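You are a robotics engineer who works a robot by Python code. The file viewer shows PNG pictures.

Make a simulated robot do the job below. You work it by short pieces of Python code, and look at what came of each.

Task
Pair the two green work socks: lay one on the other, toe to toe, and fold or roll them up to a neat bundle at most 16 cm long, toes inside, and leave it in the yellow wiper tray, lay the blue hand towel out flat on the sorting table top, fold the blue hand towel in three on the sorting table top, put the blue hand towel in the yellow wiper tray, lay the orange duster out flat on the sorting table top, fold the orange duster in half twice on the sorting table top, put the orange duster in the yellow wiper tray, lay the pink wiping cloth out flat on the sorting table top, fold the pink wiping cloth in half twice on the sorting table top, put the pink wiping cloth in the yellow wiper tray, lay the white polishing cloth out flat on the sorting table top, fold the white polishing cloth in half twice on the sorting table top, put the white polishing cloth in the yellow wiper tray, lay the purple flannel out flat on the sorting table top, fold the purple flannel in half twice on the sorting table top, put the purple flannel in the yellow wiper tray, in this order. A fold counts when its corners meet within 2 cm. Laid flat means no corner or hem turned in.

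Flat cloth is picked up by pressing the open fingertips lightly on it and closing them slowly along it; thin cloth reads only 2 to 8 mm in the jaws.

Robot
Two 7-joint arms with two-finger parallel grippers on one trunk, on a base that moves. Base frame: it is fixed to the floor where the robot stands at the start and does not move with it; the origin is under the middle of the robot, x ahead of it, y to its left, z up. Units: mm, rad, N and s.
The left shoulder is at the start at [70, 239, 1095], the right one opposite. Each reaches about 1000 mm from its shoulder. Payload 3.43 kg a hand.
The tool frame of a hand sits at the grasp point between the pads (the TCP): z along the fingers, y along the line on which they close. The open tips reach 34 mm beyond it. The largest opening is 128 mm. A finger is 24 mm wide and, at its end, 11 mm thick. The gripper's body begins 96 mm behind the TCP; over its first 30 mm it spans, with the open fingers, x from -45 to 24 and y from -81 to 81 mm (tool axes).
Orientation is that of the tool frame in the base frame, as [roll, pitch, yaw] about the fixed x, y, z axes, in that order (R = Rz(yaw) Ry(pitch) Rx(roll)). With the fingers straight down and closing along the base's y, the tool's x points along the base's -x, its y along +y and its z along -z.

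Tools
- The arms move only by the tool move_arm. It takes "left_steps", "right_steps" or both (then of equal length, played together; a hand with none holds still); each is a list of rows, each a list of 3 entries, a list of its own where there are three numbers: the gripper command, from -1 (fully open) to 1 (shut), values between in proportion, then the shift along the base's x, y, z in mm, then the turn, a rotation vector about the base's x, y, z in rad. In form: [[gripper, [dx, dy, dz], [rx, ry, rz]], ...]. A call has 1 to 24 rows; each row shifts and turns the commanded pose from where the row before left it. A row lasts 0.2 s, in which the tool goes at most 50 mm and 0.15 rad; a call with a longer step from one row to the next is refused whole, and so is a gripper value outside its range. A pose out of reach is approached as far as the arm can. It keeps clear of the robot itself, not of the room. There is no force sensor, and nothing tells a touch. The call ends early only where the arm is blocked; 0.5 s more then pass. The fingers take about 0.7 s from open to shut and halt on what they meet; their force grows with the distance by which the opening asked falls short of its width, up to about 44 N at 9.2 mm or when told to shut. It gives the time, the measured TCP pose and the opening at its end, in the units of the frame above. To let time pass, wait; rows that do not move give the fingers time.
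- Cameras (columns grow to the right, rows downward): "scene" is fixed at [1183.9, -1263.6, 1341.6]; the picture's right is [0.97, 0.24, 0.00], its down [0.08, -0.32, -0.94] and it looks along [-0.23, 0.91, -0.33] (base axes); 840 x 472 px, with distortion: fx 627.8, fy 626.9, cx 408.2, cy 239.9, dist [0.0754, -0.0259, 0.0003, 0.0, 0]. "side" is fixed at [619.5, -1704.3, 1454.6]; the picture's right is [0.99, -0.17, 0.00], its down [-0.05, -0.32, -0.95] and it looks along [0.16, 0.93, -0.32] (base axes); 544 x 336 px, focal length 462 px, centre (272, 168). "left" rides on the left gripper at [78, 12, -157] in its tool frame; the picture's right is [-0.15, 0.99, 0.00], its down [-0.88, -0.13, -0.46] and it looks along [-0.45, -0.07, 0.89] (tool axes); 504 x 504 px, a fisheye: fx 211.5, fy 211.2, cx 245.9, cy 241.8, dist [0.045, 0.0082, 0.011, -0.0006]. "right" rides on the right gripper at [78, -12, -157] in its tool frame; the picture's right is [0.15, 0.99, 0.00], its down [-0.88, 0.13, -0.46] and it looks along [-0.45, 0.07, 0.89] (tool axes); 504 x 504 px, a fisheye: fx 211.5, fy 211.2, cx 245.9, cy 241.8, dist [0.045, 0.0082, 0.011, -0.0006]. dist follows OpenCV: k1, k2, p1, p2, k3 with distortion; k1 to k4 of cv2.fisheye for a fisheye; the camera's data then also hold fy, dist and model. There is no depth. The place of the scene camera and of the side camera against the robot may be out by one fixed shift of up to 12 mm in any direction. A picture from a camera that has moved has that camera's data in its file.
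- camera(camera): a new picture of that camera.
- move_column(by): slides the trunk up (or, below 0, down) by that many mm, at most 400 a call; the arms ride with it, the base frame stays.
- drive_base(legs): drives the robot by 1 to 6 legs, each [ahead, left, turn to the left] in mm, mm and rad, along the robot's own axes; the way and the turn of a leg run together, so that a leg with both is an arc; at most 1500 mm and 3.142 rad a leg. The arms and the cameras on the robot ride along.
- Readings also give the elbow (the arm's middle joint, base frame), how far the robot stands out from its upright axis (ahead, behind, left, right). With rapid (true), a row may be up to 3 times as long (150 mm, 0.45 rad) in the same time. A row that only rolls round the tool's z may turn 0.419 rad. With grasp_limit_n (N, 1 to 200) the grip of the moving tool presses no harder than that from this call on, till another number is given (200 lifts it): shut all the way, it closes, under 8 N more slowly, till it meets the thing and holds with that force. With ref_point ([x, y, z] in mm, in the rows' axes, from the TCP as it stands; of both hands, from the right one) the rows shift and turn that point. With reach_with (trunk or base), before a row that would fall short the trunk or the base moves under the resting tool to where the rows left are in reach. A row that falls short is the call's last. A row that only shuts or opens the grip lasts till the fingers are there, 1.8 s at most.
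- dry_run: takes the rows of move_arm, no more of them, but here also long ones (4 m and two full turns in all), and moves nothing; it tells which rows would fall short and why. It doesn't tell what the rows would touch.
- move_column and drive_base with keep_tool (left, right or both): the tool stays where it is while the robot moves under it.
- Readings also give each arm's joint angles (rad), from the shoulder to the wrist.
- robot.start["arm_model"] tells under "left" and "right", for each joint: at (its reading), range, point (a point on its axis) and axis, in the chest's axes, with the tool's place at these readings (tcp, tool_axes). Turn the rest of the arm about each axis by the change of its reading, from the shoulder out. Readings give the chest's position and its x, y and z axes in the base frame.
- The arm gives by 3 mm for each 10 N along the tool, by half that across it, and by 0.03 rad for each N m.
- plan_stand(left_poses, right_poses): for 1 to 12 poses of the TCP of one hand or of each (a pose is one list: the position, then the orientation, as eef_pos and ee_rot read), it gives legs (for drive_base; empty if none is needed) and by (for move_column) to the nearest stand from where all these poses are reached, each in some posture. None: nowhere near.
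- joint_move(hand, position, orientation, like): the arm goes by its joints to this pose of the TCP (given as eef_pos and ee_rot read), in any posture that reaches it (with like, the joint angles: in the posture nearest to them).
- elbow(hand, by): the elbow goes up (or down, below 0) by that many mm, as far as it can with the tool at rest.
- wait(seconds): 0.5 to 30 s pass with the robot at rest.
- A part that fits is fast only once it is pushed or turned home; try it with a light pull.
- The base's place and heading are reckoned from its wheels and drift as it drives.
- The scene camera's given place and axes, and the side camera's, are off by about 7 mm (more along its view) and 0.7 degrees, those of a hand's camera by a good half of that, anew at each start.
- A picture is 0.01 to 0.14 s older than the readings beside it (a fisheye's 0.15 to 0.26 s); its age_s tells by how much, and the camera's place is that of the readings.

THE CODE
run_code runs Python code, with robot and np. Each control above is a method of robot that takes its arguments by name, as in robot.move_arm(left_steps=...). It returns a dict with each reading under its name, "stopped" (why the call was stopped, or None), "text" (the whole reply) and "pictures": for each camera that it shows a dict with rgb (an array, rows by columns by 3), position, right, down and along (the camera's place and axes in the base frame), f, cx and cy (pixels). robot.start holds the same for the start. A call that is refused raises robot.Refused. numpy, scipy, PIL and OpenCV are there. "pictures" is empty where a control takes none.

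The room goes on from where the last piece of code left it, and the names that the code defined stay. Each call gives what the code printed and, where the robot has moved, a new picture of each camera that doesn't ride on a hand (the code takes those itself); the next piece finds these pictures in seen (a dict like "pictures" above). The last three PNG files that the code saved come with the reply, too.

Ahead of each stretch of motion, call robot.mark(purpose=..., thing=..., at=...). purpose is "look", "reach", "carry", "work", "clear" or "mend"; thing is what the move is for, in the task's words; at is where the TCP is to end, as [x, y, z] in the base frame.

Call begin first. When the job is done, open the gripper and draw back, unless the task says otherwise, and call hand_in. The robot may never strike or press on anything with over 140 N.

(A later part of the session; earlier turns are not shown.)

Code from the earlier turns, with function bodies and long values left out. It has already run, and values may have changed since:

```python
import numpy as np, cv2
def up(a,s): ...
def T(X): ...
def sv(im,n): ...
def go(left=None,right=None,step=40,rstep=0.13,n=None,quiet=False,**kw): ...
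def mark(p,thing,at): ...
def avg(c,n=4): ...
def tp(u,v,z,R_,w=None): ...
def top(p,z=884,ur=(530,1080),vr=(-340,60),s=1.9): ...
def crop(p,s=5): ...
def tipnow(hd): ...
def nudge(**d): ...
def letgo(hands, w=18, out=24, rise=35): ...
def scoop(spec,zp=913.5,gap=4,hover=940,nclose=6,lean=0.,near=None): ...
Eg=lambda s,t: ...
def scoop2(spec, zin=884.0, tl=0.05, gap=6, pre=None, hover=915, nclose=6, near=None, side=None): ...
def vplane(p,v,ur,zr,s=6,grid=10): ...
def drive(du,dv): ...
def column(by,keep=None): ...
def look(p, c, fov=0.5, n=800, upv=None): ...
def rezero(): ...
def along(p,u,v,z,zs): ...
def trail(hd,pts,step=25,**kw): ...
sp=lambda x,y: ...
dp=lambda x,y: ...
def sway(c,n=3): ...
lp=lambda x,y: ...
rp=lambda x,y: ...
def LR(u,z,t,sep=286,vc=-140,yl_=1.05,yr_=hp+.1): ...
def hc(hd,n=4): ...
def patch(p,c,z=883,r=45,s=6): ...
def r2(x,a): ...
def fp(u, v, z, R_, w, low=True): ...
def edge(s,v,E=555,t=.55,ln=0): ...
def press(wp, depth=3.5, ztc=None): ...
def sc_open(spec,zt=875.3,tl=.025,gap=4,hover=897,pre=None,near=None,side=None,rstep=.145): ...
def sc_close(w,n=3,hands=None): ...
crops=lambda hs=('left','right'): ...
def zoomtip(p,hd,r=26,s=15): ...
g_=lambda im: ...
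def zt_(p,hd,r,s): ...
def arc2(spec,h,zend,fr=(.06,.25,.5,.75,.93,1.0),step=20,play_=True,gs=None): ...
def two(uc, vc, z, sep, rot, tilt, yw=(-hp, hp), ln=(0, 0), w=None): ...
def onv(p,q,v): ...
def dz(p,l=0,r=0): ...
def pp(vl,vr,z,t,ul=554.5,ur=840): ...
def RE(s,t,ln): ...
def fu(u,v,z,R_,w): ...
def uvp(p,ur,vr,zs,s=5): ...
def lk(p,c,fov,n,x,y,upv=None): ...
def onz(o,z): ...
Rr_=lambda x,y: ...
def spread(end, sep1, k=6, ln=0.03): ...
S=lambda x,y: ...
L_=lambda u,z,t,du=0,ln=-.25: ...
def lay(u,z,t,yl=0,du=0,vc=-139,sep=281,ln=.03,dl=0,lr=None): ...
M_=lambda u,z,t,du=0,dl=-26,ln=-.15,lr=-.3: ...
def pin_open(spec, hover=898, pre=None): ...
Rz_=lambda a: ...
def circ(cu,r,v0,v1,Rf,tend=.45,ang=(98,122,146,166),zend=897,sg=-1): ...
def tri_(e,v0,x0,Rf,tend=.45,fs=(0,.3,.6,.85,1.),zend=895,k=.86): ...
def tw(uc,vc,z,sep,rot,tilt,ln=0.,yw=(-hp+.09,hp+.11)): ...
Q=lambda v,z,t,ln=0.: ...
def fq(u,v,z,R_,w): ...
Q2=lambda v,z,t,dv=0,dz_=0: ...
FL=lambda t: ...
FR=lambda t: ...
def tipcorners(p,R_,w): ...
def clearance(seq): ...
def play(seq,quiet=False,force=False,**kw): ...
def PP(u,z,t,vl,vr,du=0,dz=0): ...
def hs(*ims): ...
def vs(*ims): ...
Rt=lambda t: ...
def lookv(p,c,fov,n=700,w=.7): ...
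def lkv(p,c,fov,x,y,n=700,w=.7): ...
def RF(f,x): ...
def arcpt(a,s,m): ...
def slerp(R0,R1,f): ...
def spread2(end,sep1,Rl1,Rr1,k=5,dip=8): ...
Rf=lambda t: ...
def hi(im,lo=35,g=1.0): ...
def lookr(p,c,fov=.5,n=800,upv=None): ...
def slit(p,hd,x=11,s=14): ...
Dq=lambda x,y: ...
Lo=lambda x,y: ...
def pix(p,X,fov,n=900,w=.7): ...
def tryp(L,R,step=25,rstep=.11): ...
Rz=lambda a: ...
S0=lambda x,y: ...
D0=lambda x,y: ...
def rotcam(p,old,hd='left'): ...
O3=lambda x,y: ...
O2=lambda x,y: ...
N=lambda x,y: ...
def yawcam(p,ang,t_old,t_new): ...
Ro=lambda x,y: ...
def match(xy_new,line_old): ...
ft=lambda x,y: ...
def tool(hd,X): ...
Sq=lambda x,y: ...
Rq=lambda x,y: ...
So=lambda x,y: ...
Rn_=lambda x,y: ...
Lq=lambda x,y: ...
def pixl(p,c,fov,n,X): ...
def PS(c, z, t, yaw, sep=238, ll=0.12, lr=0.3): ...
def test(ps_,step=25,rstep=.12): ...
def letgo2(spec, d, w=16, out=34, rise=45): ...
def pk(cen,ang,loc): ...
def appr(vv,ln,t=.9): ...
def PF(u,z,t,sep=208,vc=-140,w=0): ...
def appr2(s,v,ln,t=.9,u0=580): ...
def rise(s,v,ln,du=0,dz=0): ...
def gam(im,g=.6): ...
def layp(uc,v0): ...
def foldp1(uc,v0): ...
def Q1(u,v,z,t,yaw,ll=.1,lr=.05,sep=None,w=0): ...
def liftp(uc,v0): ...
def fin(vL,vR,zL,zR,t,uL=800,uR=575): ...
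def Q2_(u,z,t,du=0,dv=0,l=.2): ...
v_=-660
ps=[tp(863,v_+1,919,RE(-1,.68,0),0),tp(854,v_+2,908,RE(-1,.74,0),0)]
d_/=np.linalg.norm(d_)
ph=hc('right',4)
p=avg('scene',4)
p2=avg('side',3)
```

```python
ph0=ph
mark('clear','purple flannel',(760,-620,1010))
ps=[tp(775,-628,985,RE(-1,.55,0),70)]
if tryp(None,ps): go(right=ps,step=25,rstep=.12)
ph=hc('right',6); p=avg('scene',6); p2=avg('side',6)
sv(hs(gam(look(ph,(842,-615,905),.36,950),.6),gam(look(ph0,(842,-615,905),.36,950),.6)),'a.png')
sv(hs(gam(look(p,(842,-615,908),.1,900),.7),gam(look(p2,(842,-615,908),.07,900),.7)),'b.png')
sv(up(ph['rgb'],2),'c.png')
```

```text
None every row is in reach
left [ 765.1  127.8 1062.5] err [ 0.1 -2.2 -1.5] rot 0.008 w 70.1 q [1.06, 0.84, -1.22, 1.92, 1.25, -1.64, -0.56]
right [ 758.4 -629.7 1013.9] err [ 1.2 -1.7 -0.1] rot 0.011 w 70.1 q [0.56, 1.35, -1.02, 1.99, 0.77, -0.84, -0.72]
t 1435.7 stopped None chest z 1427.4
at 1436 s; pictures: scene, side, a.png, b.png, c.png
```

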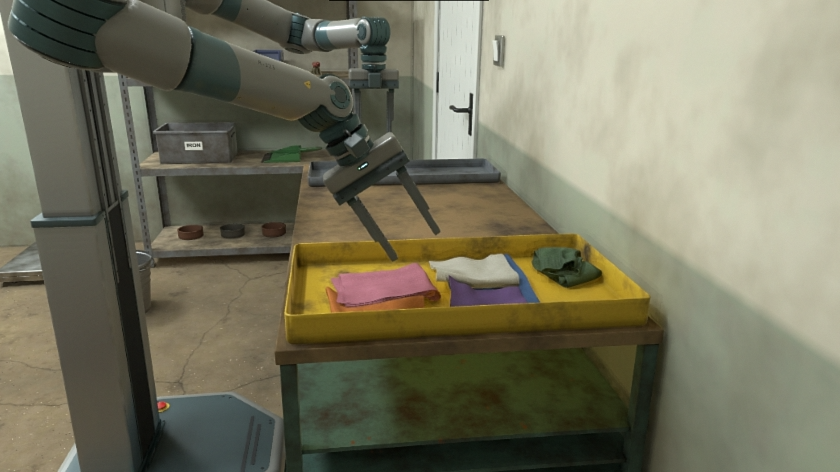

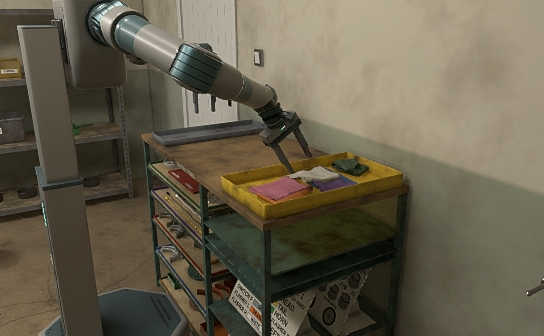

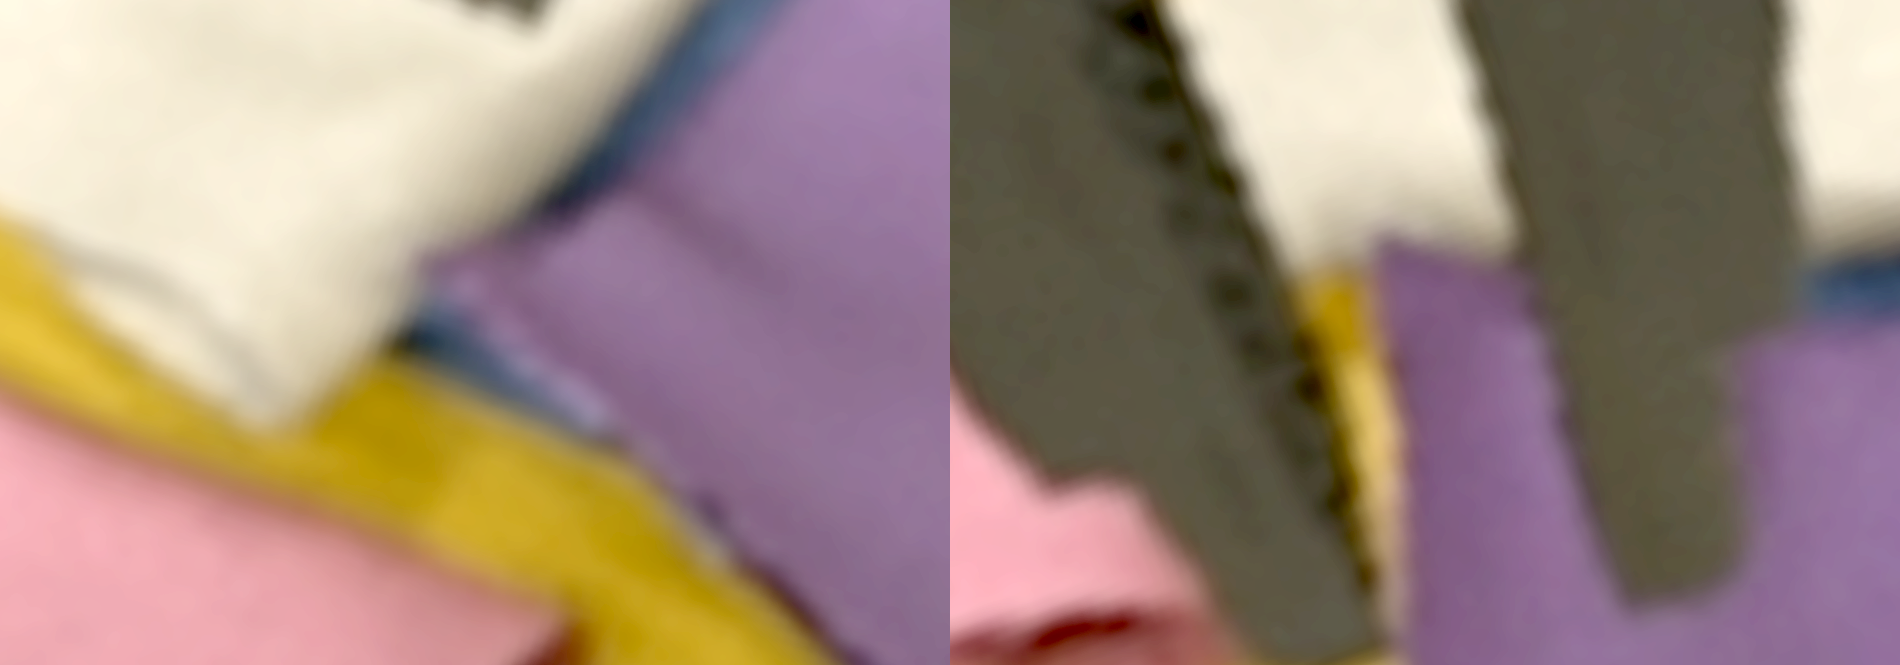

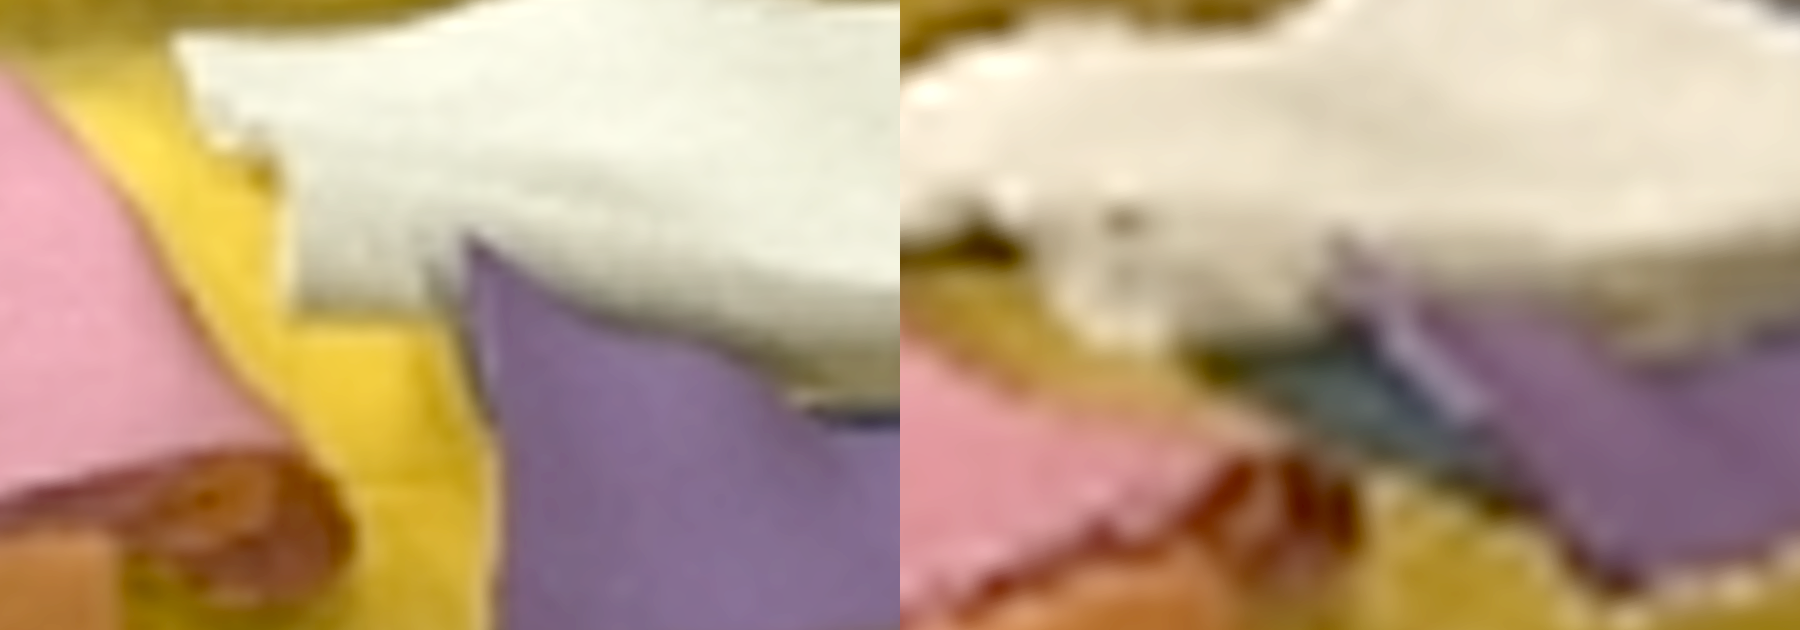

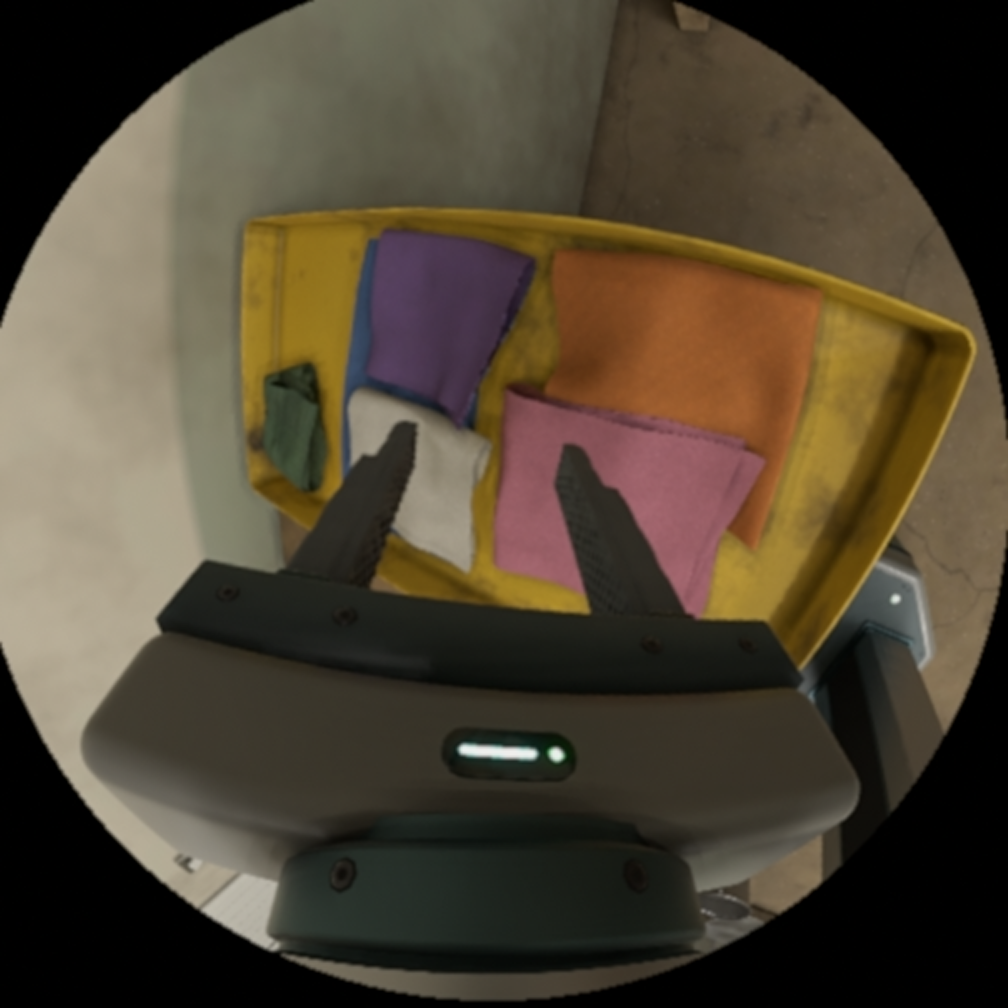

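```python
sv(top(ph,895,(580,1140),(-780,-440),2.6),'a.png')
sv(hs(gam(look(ph,(650,-645,897),.4,900),.8),gam(look(p,(650,-600,897),.14,900),.8)),'b.png')
```

```text
at 1436 s; pictures: a.png, b.png
```

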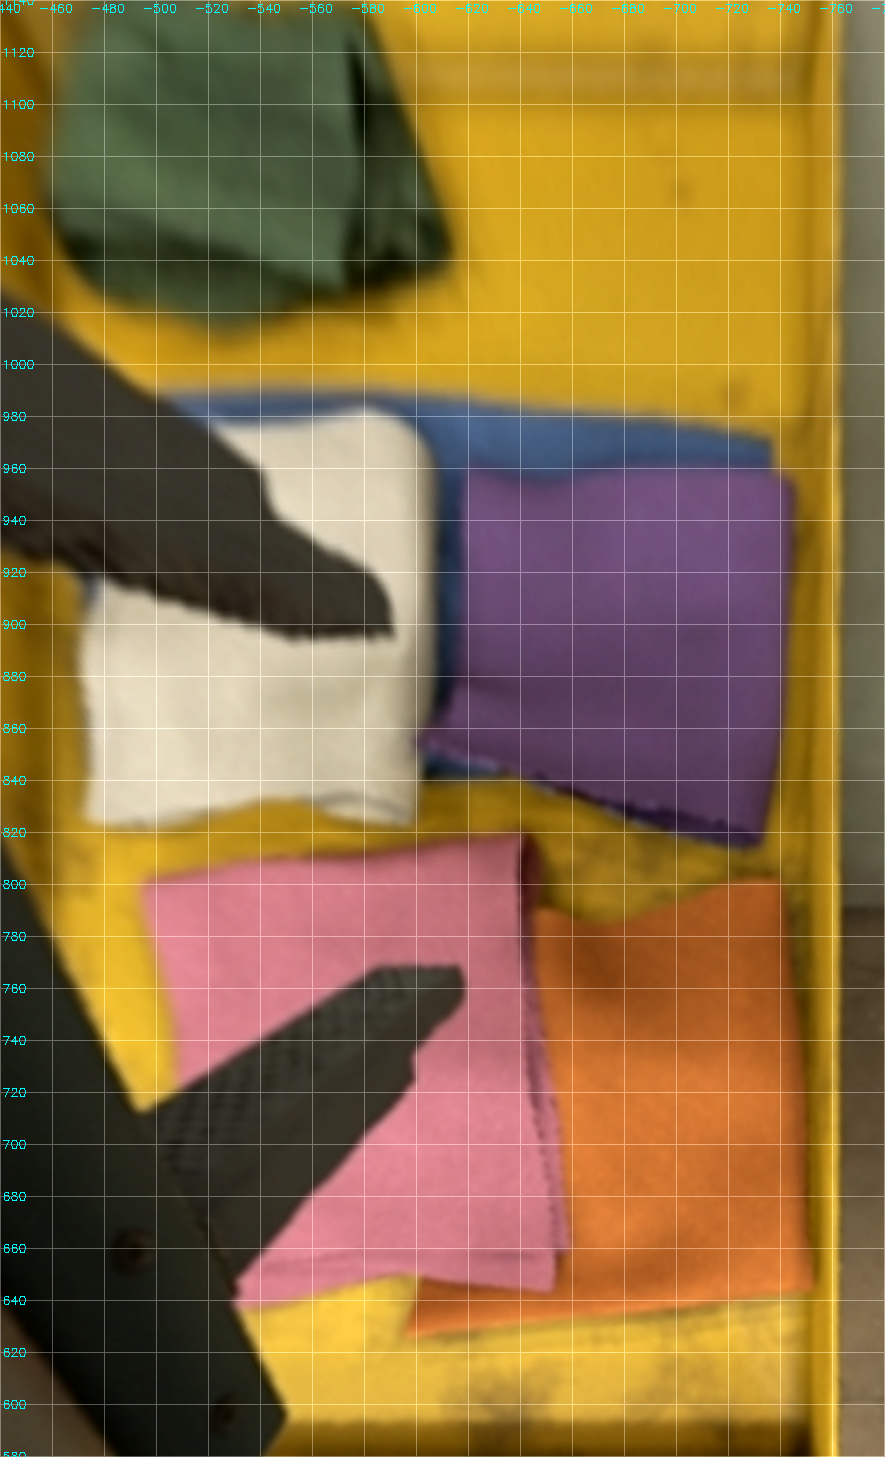

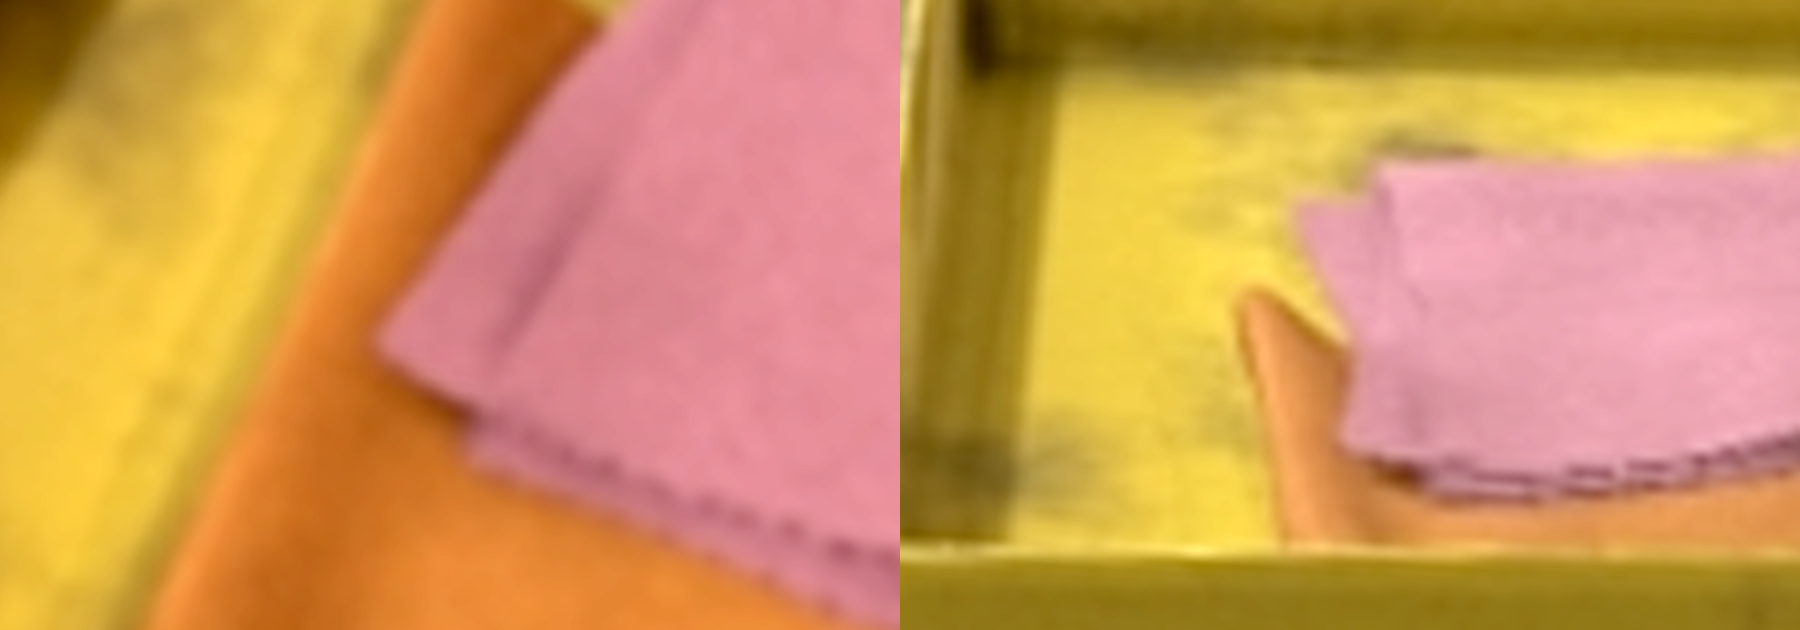

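```python
sv(vs(gam(look(ph,(832,-680,895),.6,1300),.6),gam(look(p2,(850,-660,900),.14,1300),.7)[200:700]),'a.png')
sv(hs(gam(top(ph,893,(790,1000),(-770,-590),5),.7),gam(top(ph0,893,(790,1000),(-770,-590),5),.7)),'b.png')
```

```text
at 1436 s; pictures: a.png, b.png
```

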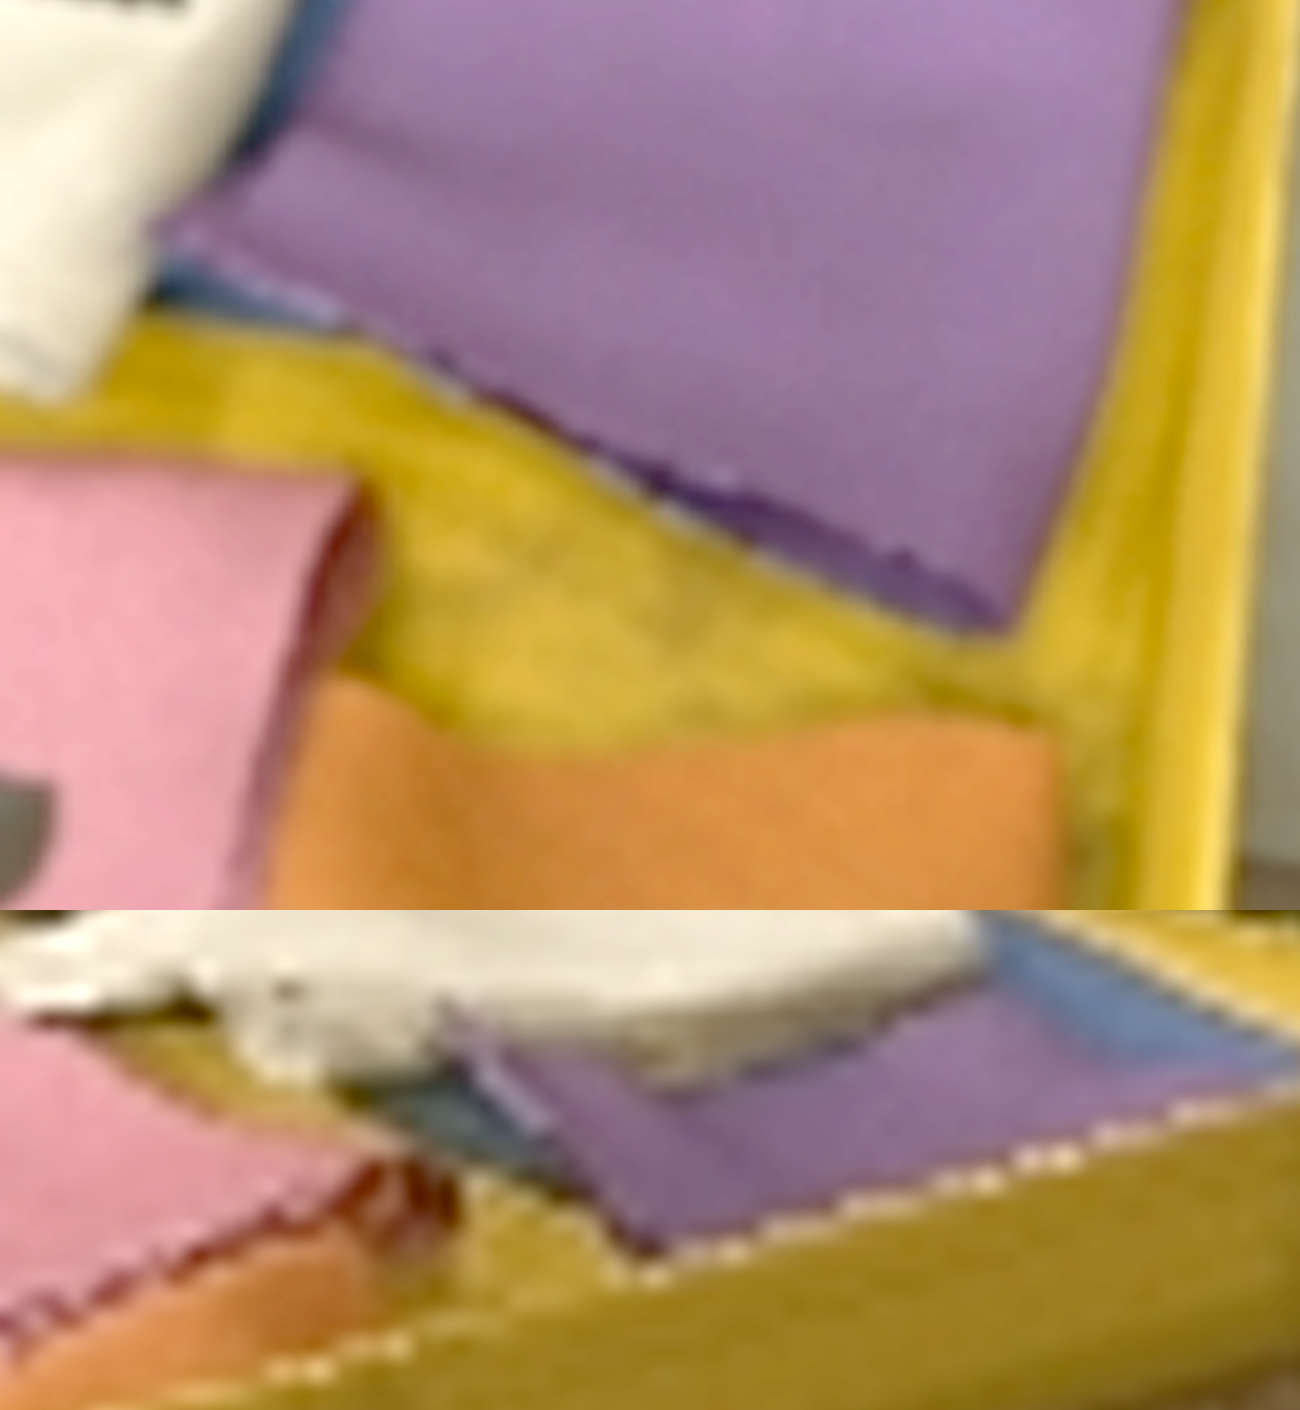

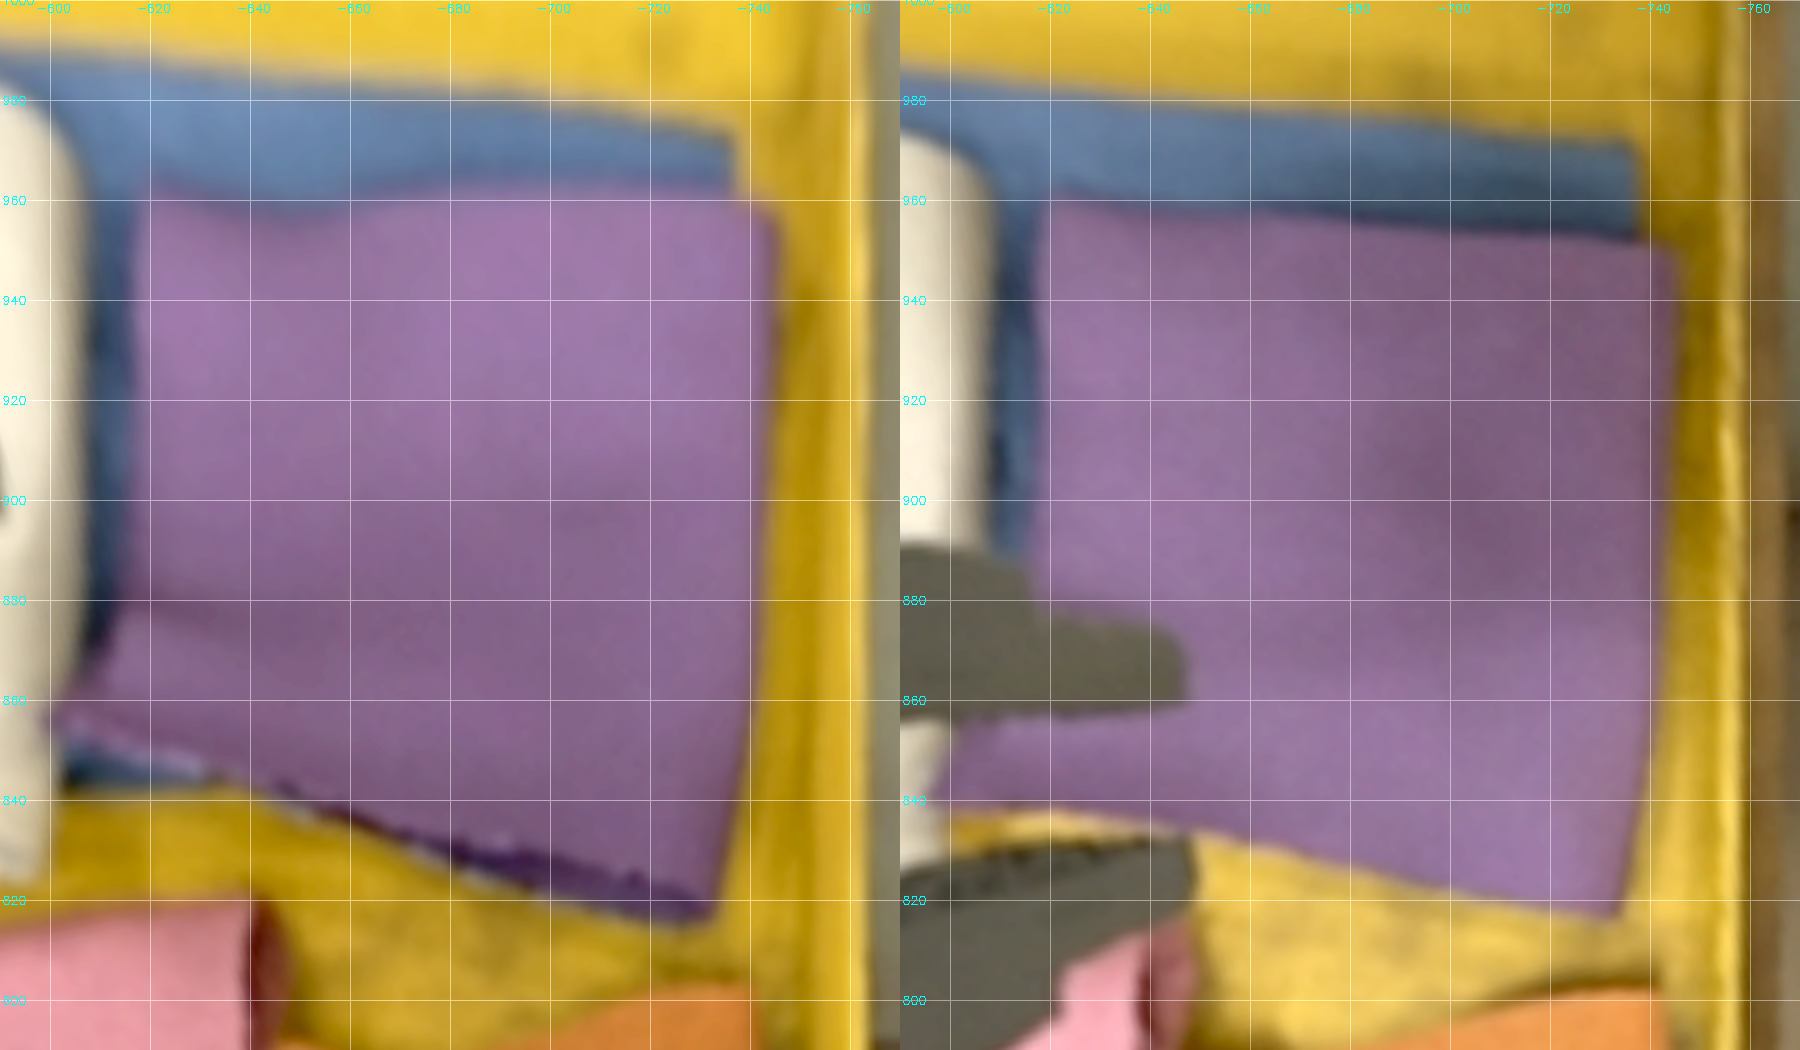

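```python
mark('clear','purple flannel',(700,-520,1120))
L=[tp(730,140,1070,RE(1,.1,0),128)]; R=[tp(705,-520,1085,RE(-1,.2,0),128)]
if tryp(L,R): go(left=L,right=R,step=35,rstep=.13)
robot.wait(seconds=1.0)
ph=hc('right',4); p=avg('scene',4)
sv(top(ph,897,(560,1160),(-790,-420),2.2),'a.png')
sv(look(p,(850,-600,905),.62,1400),'b.png')
```

```text
None every row is in reach
left [ 725.5  139.4 1102.7] err [-1.1 -0.6 -1.1] rot 0.015 w 127.9 q [1.07, 0.94, -1.19, 2.15, 1.23, -1.66, -0.45]
right [ 699.4 -520.2 1117.6] err [ 1.1 -0.2 -0.7] rot 0.010 w 128.2 q [0.85, 1.22, -0.95, 2.24, 1.18, -1.55, -0.65]
t 1438.0 stopped None chest z 1428.2
at 1439 s; pictures: scene, side, a.png, b.png
```

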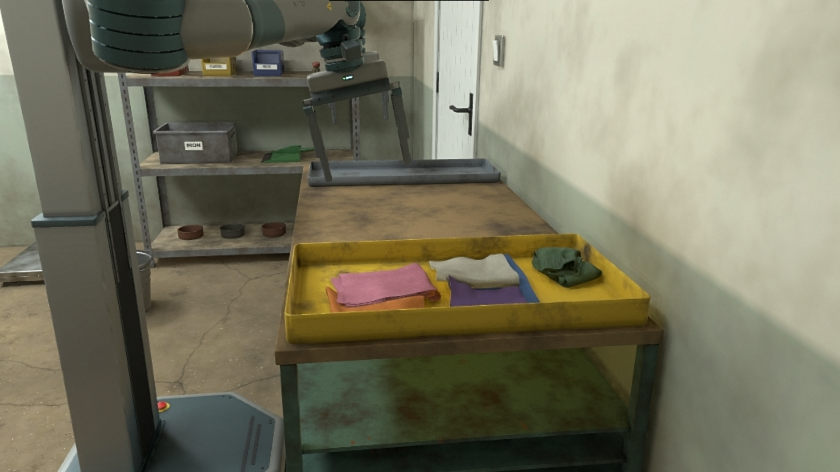

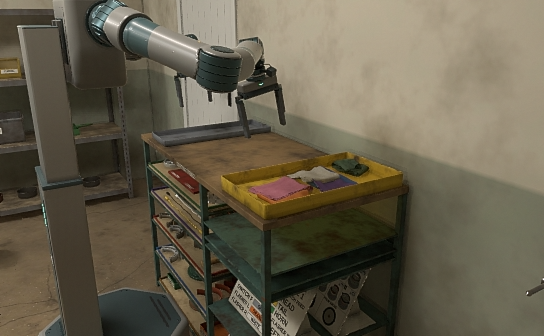

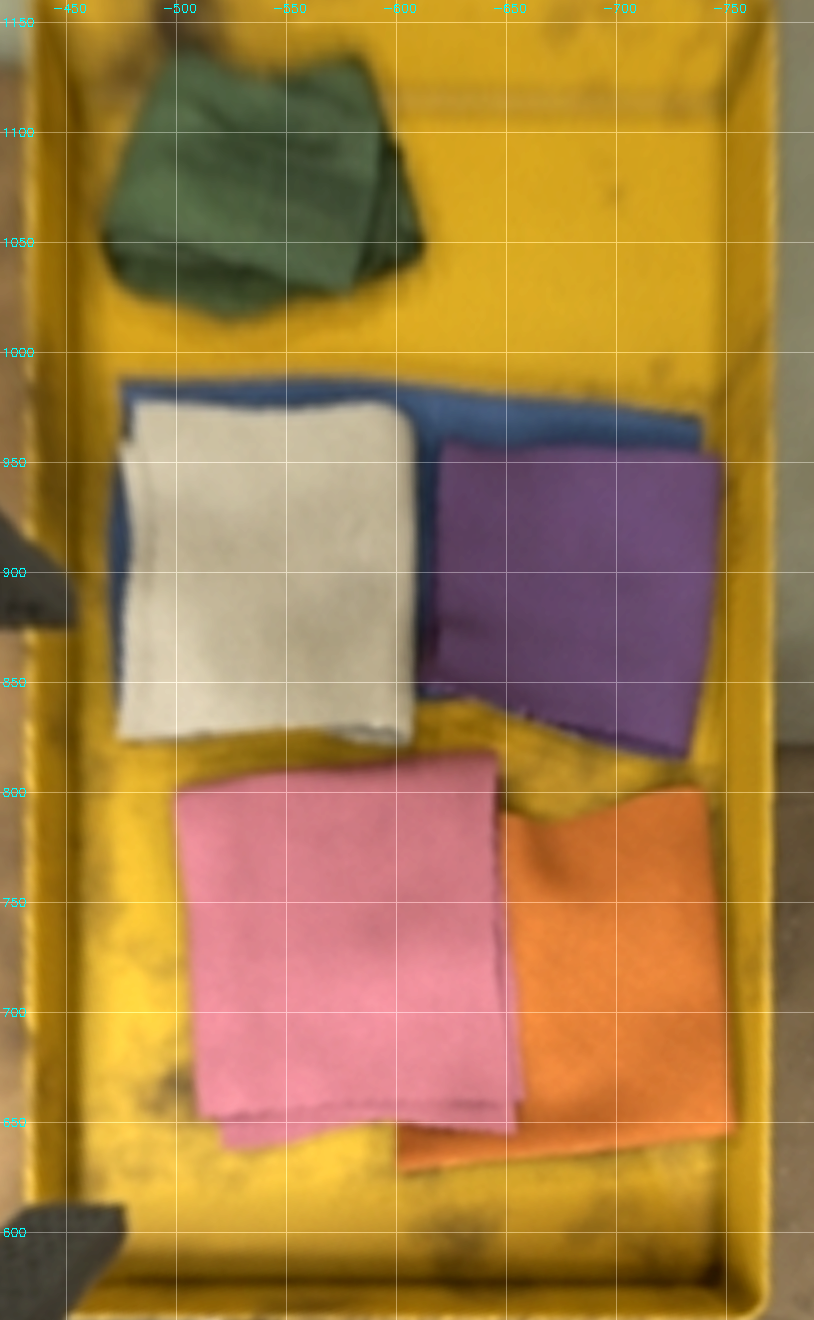

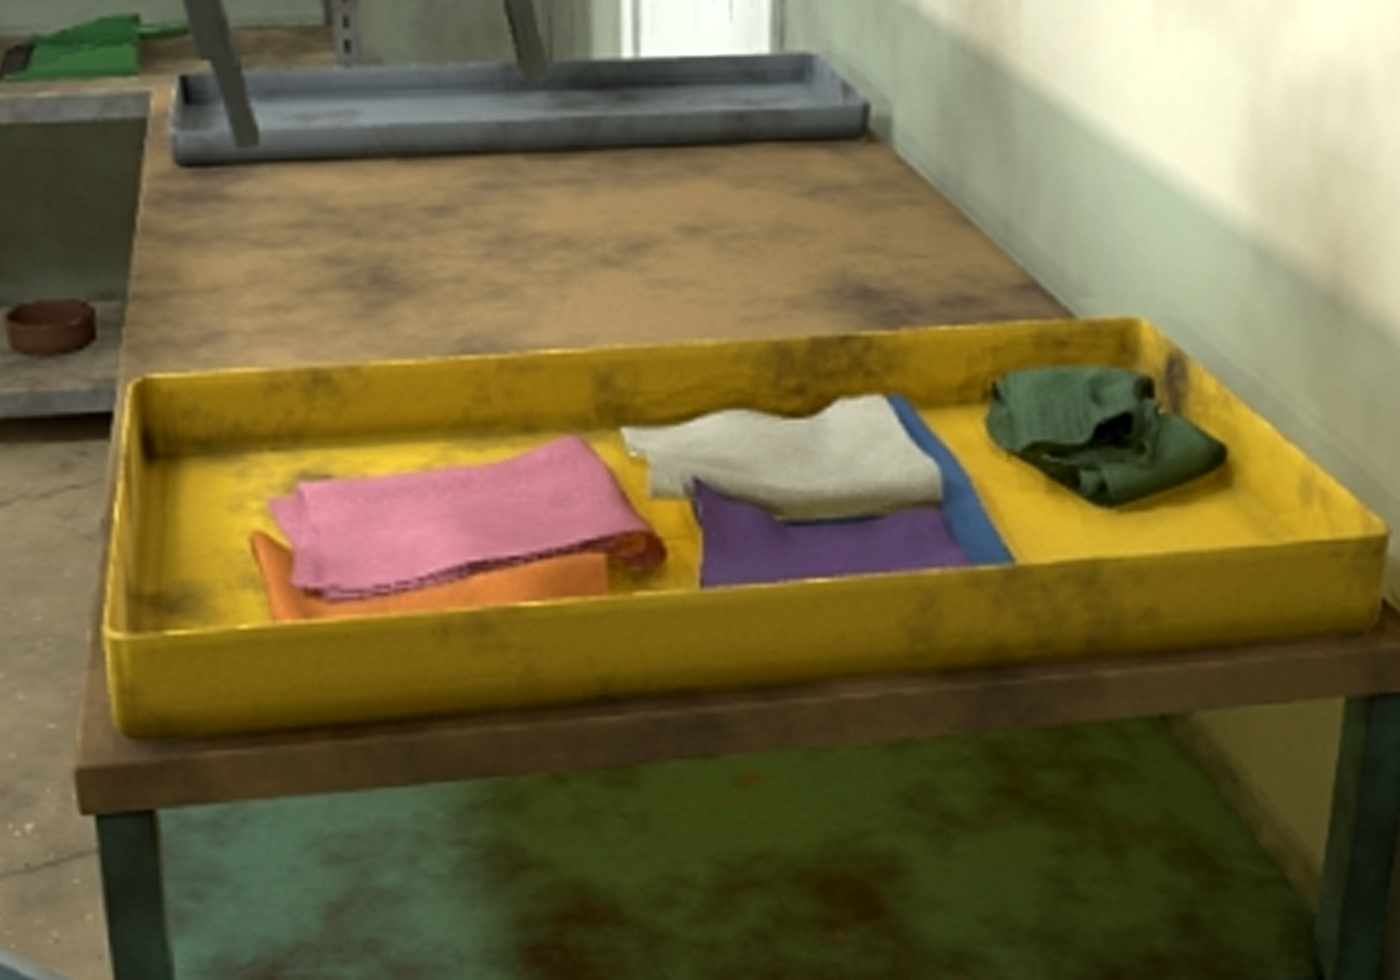

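Request:
hand_in()

```text
Handed in.
```

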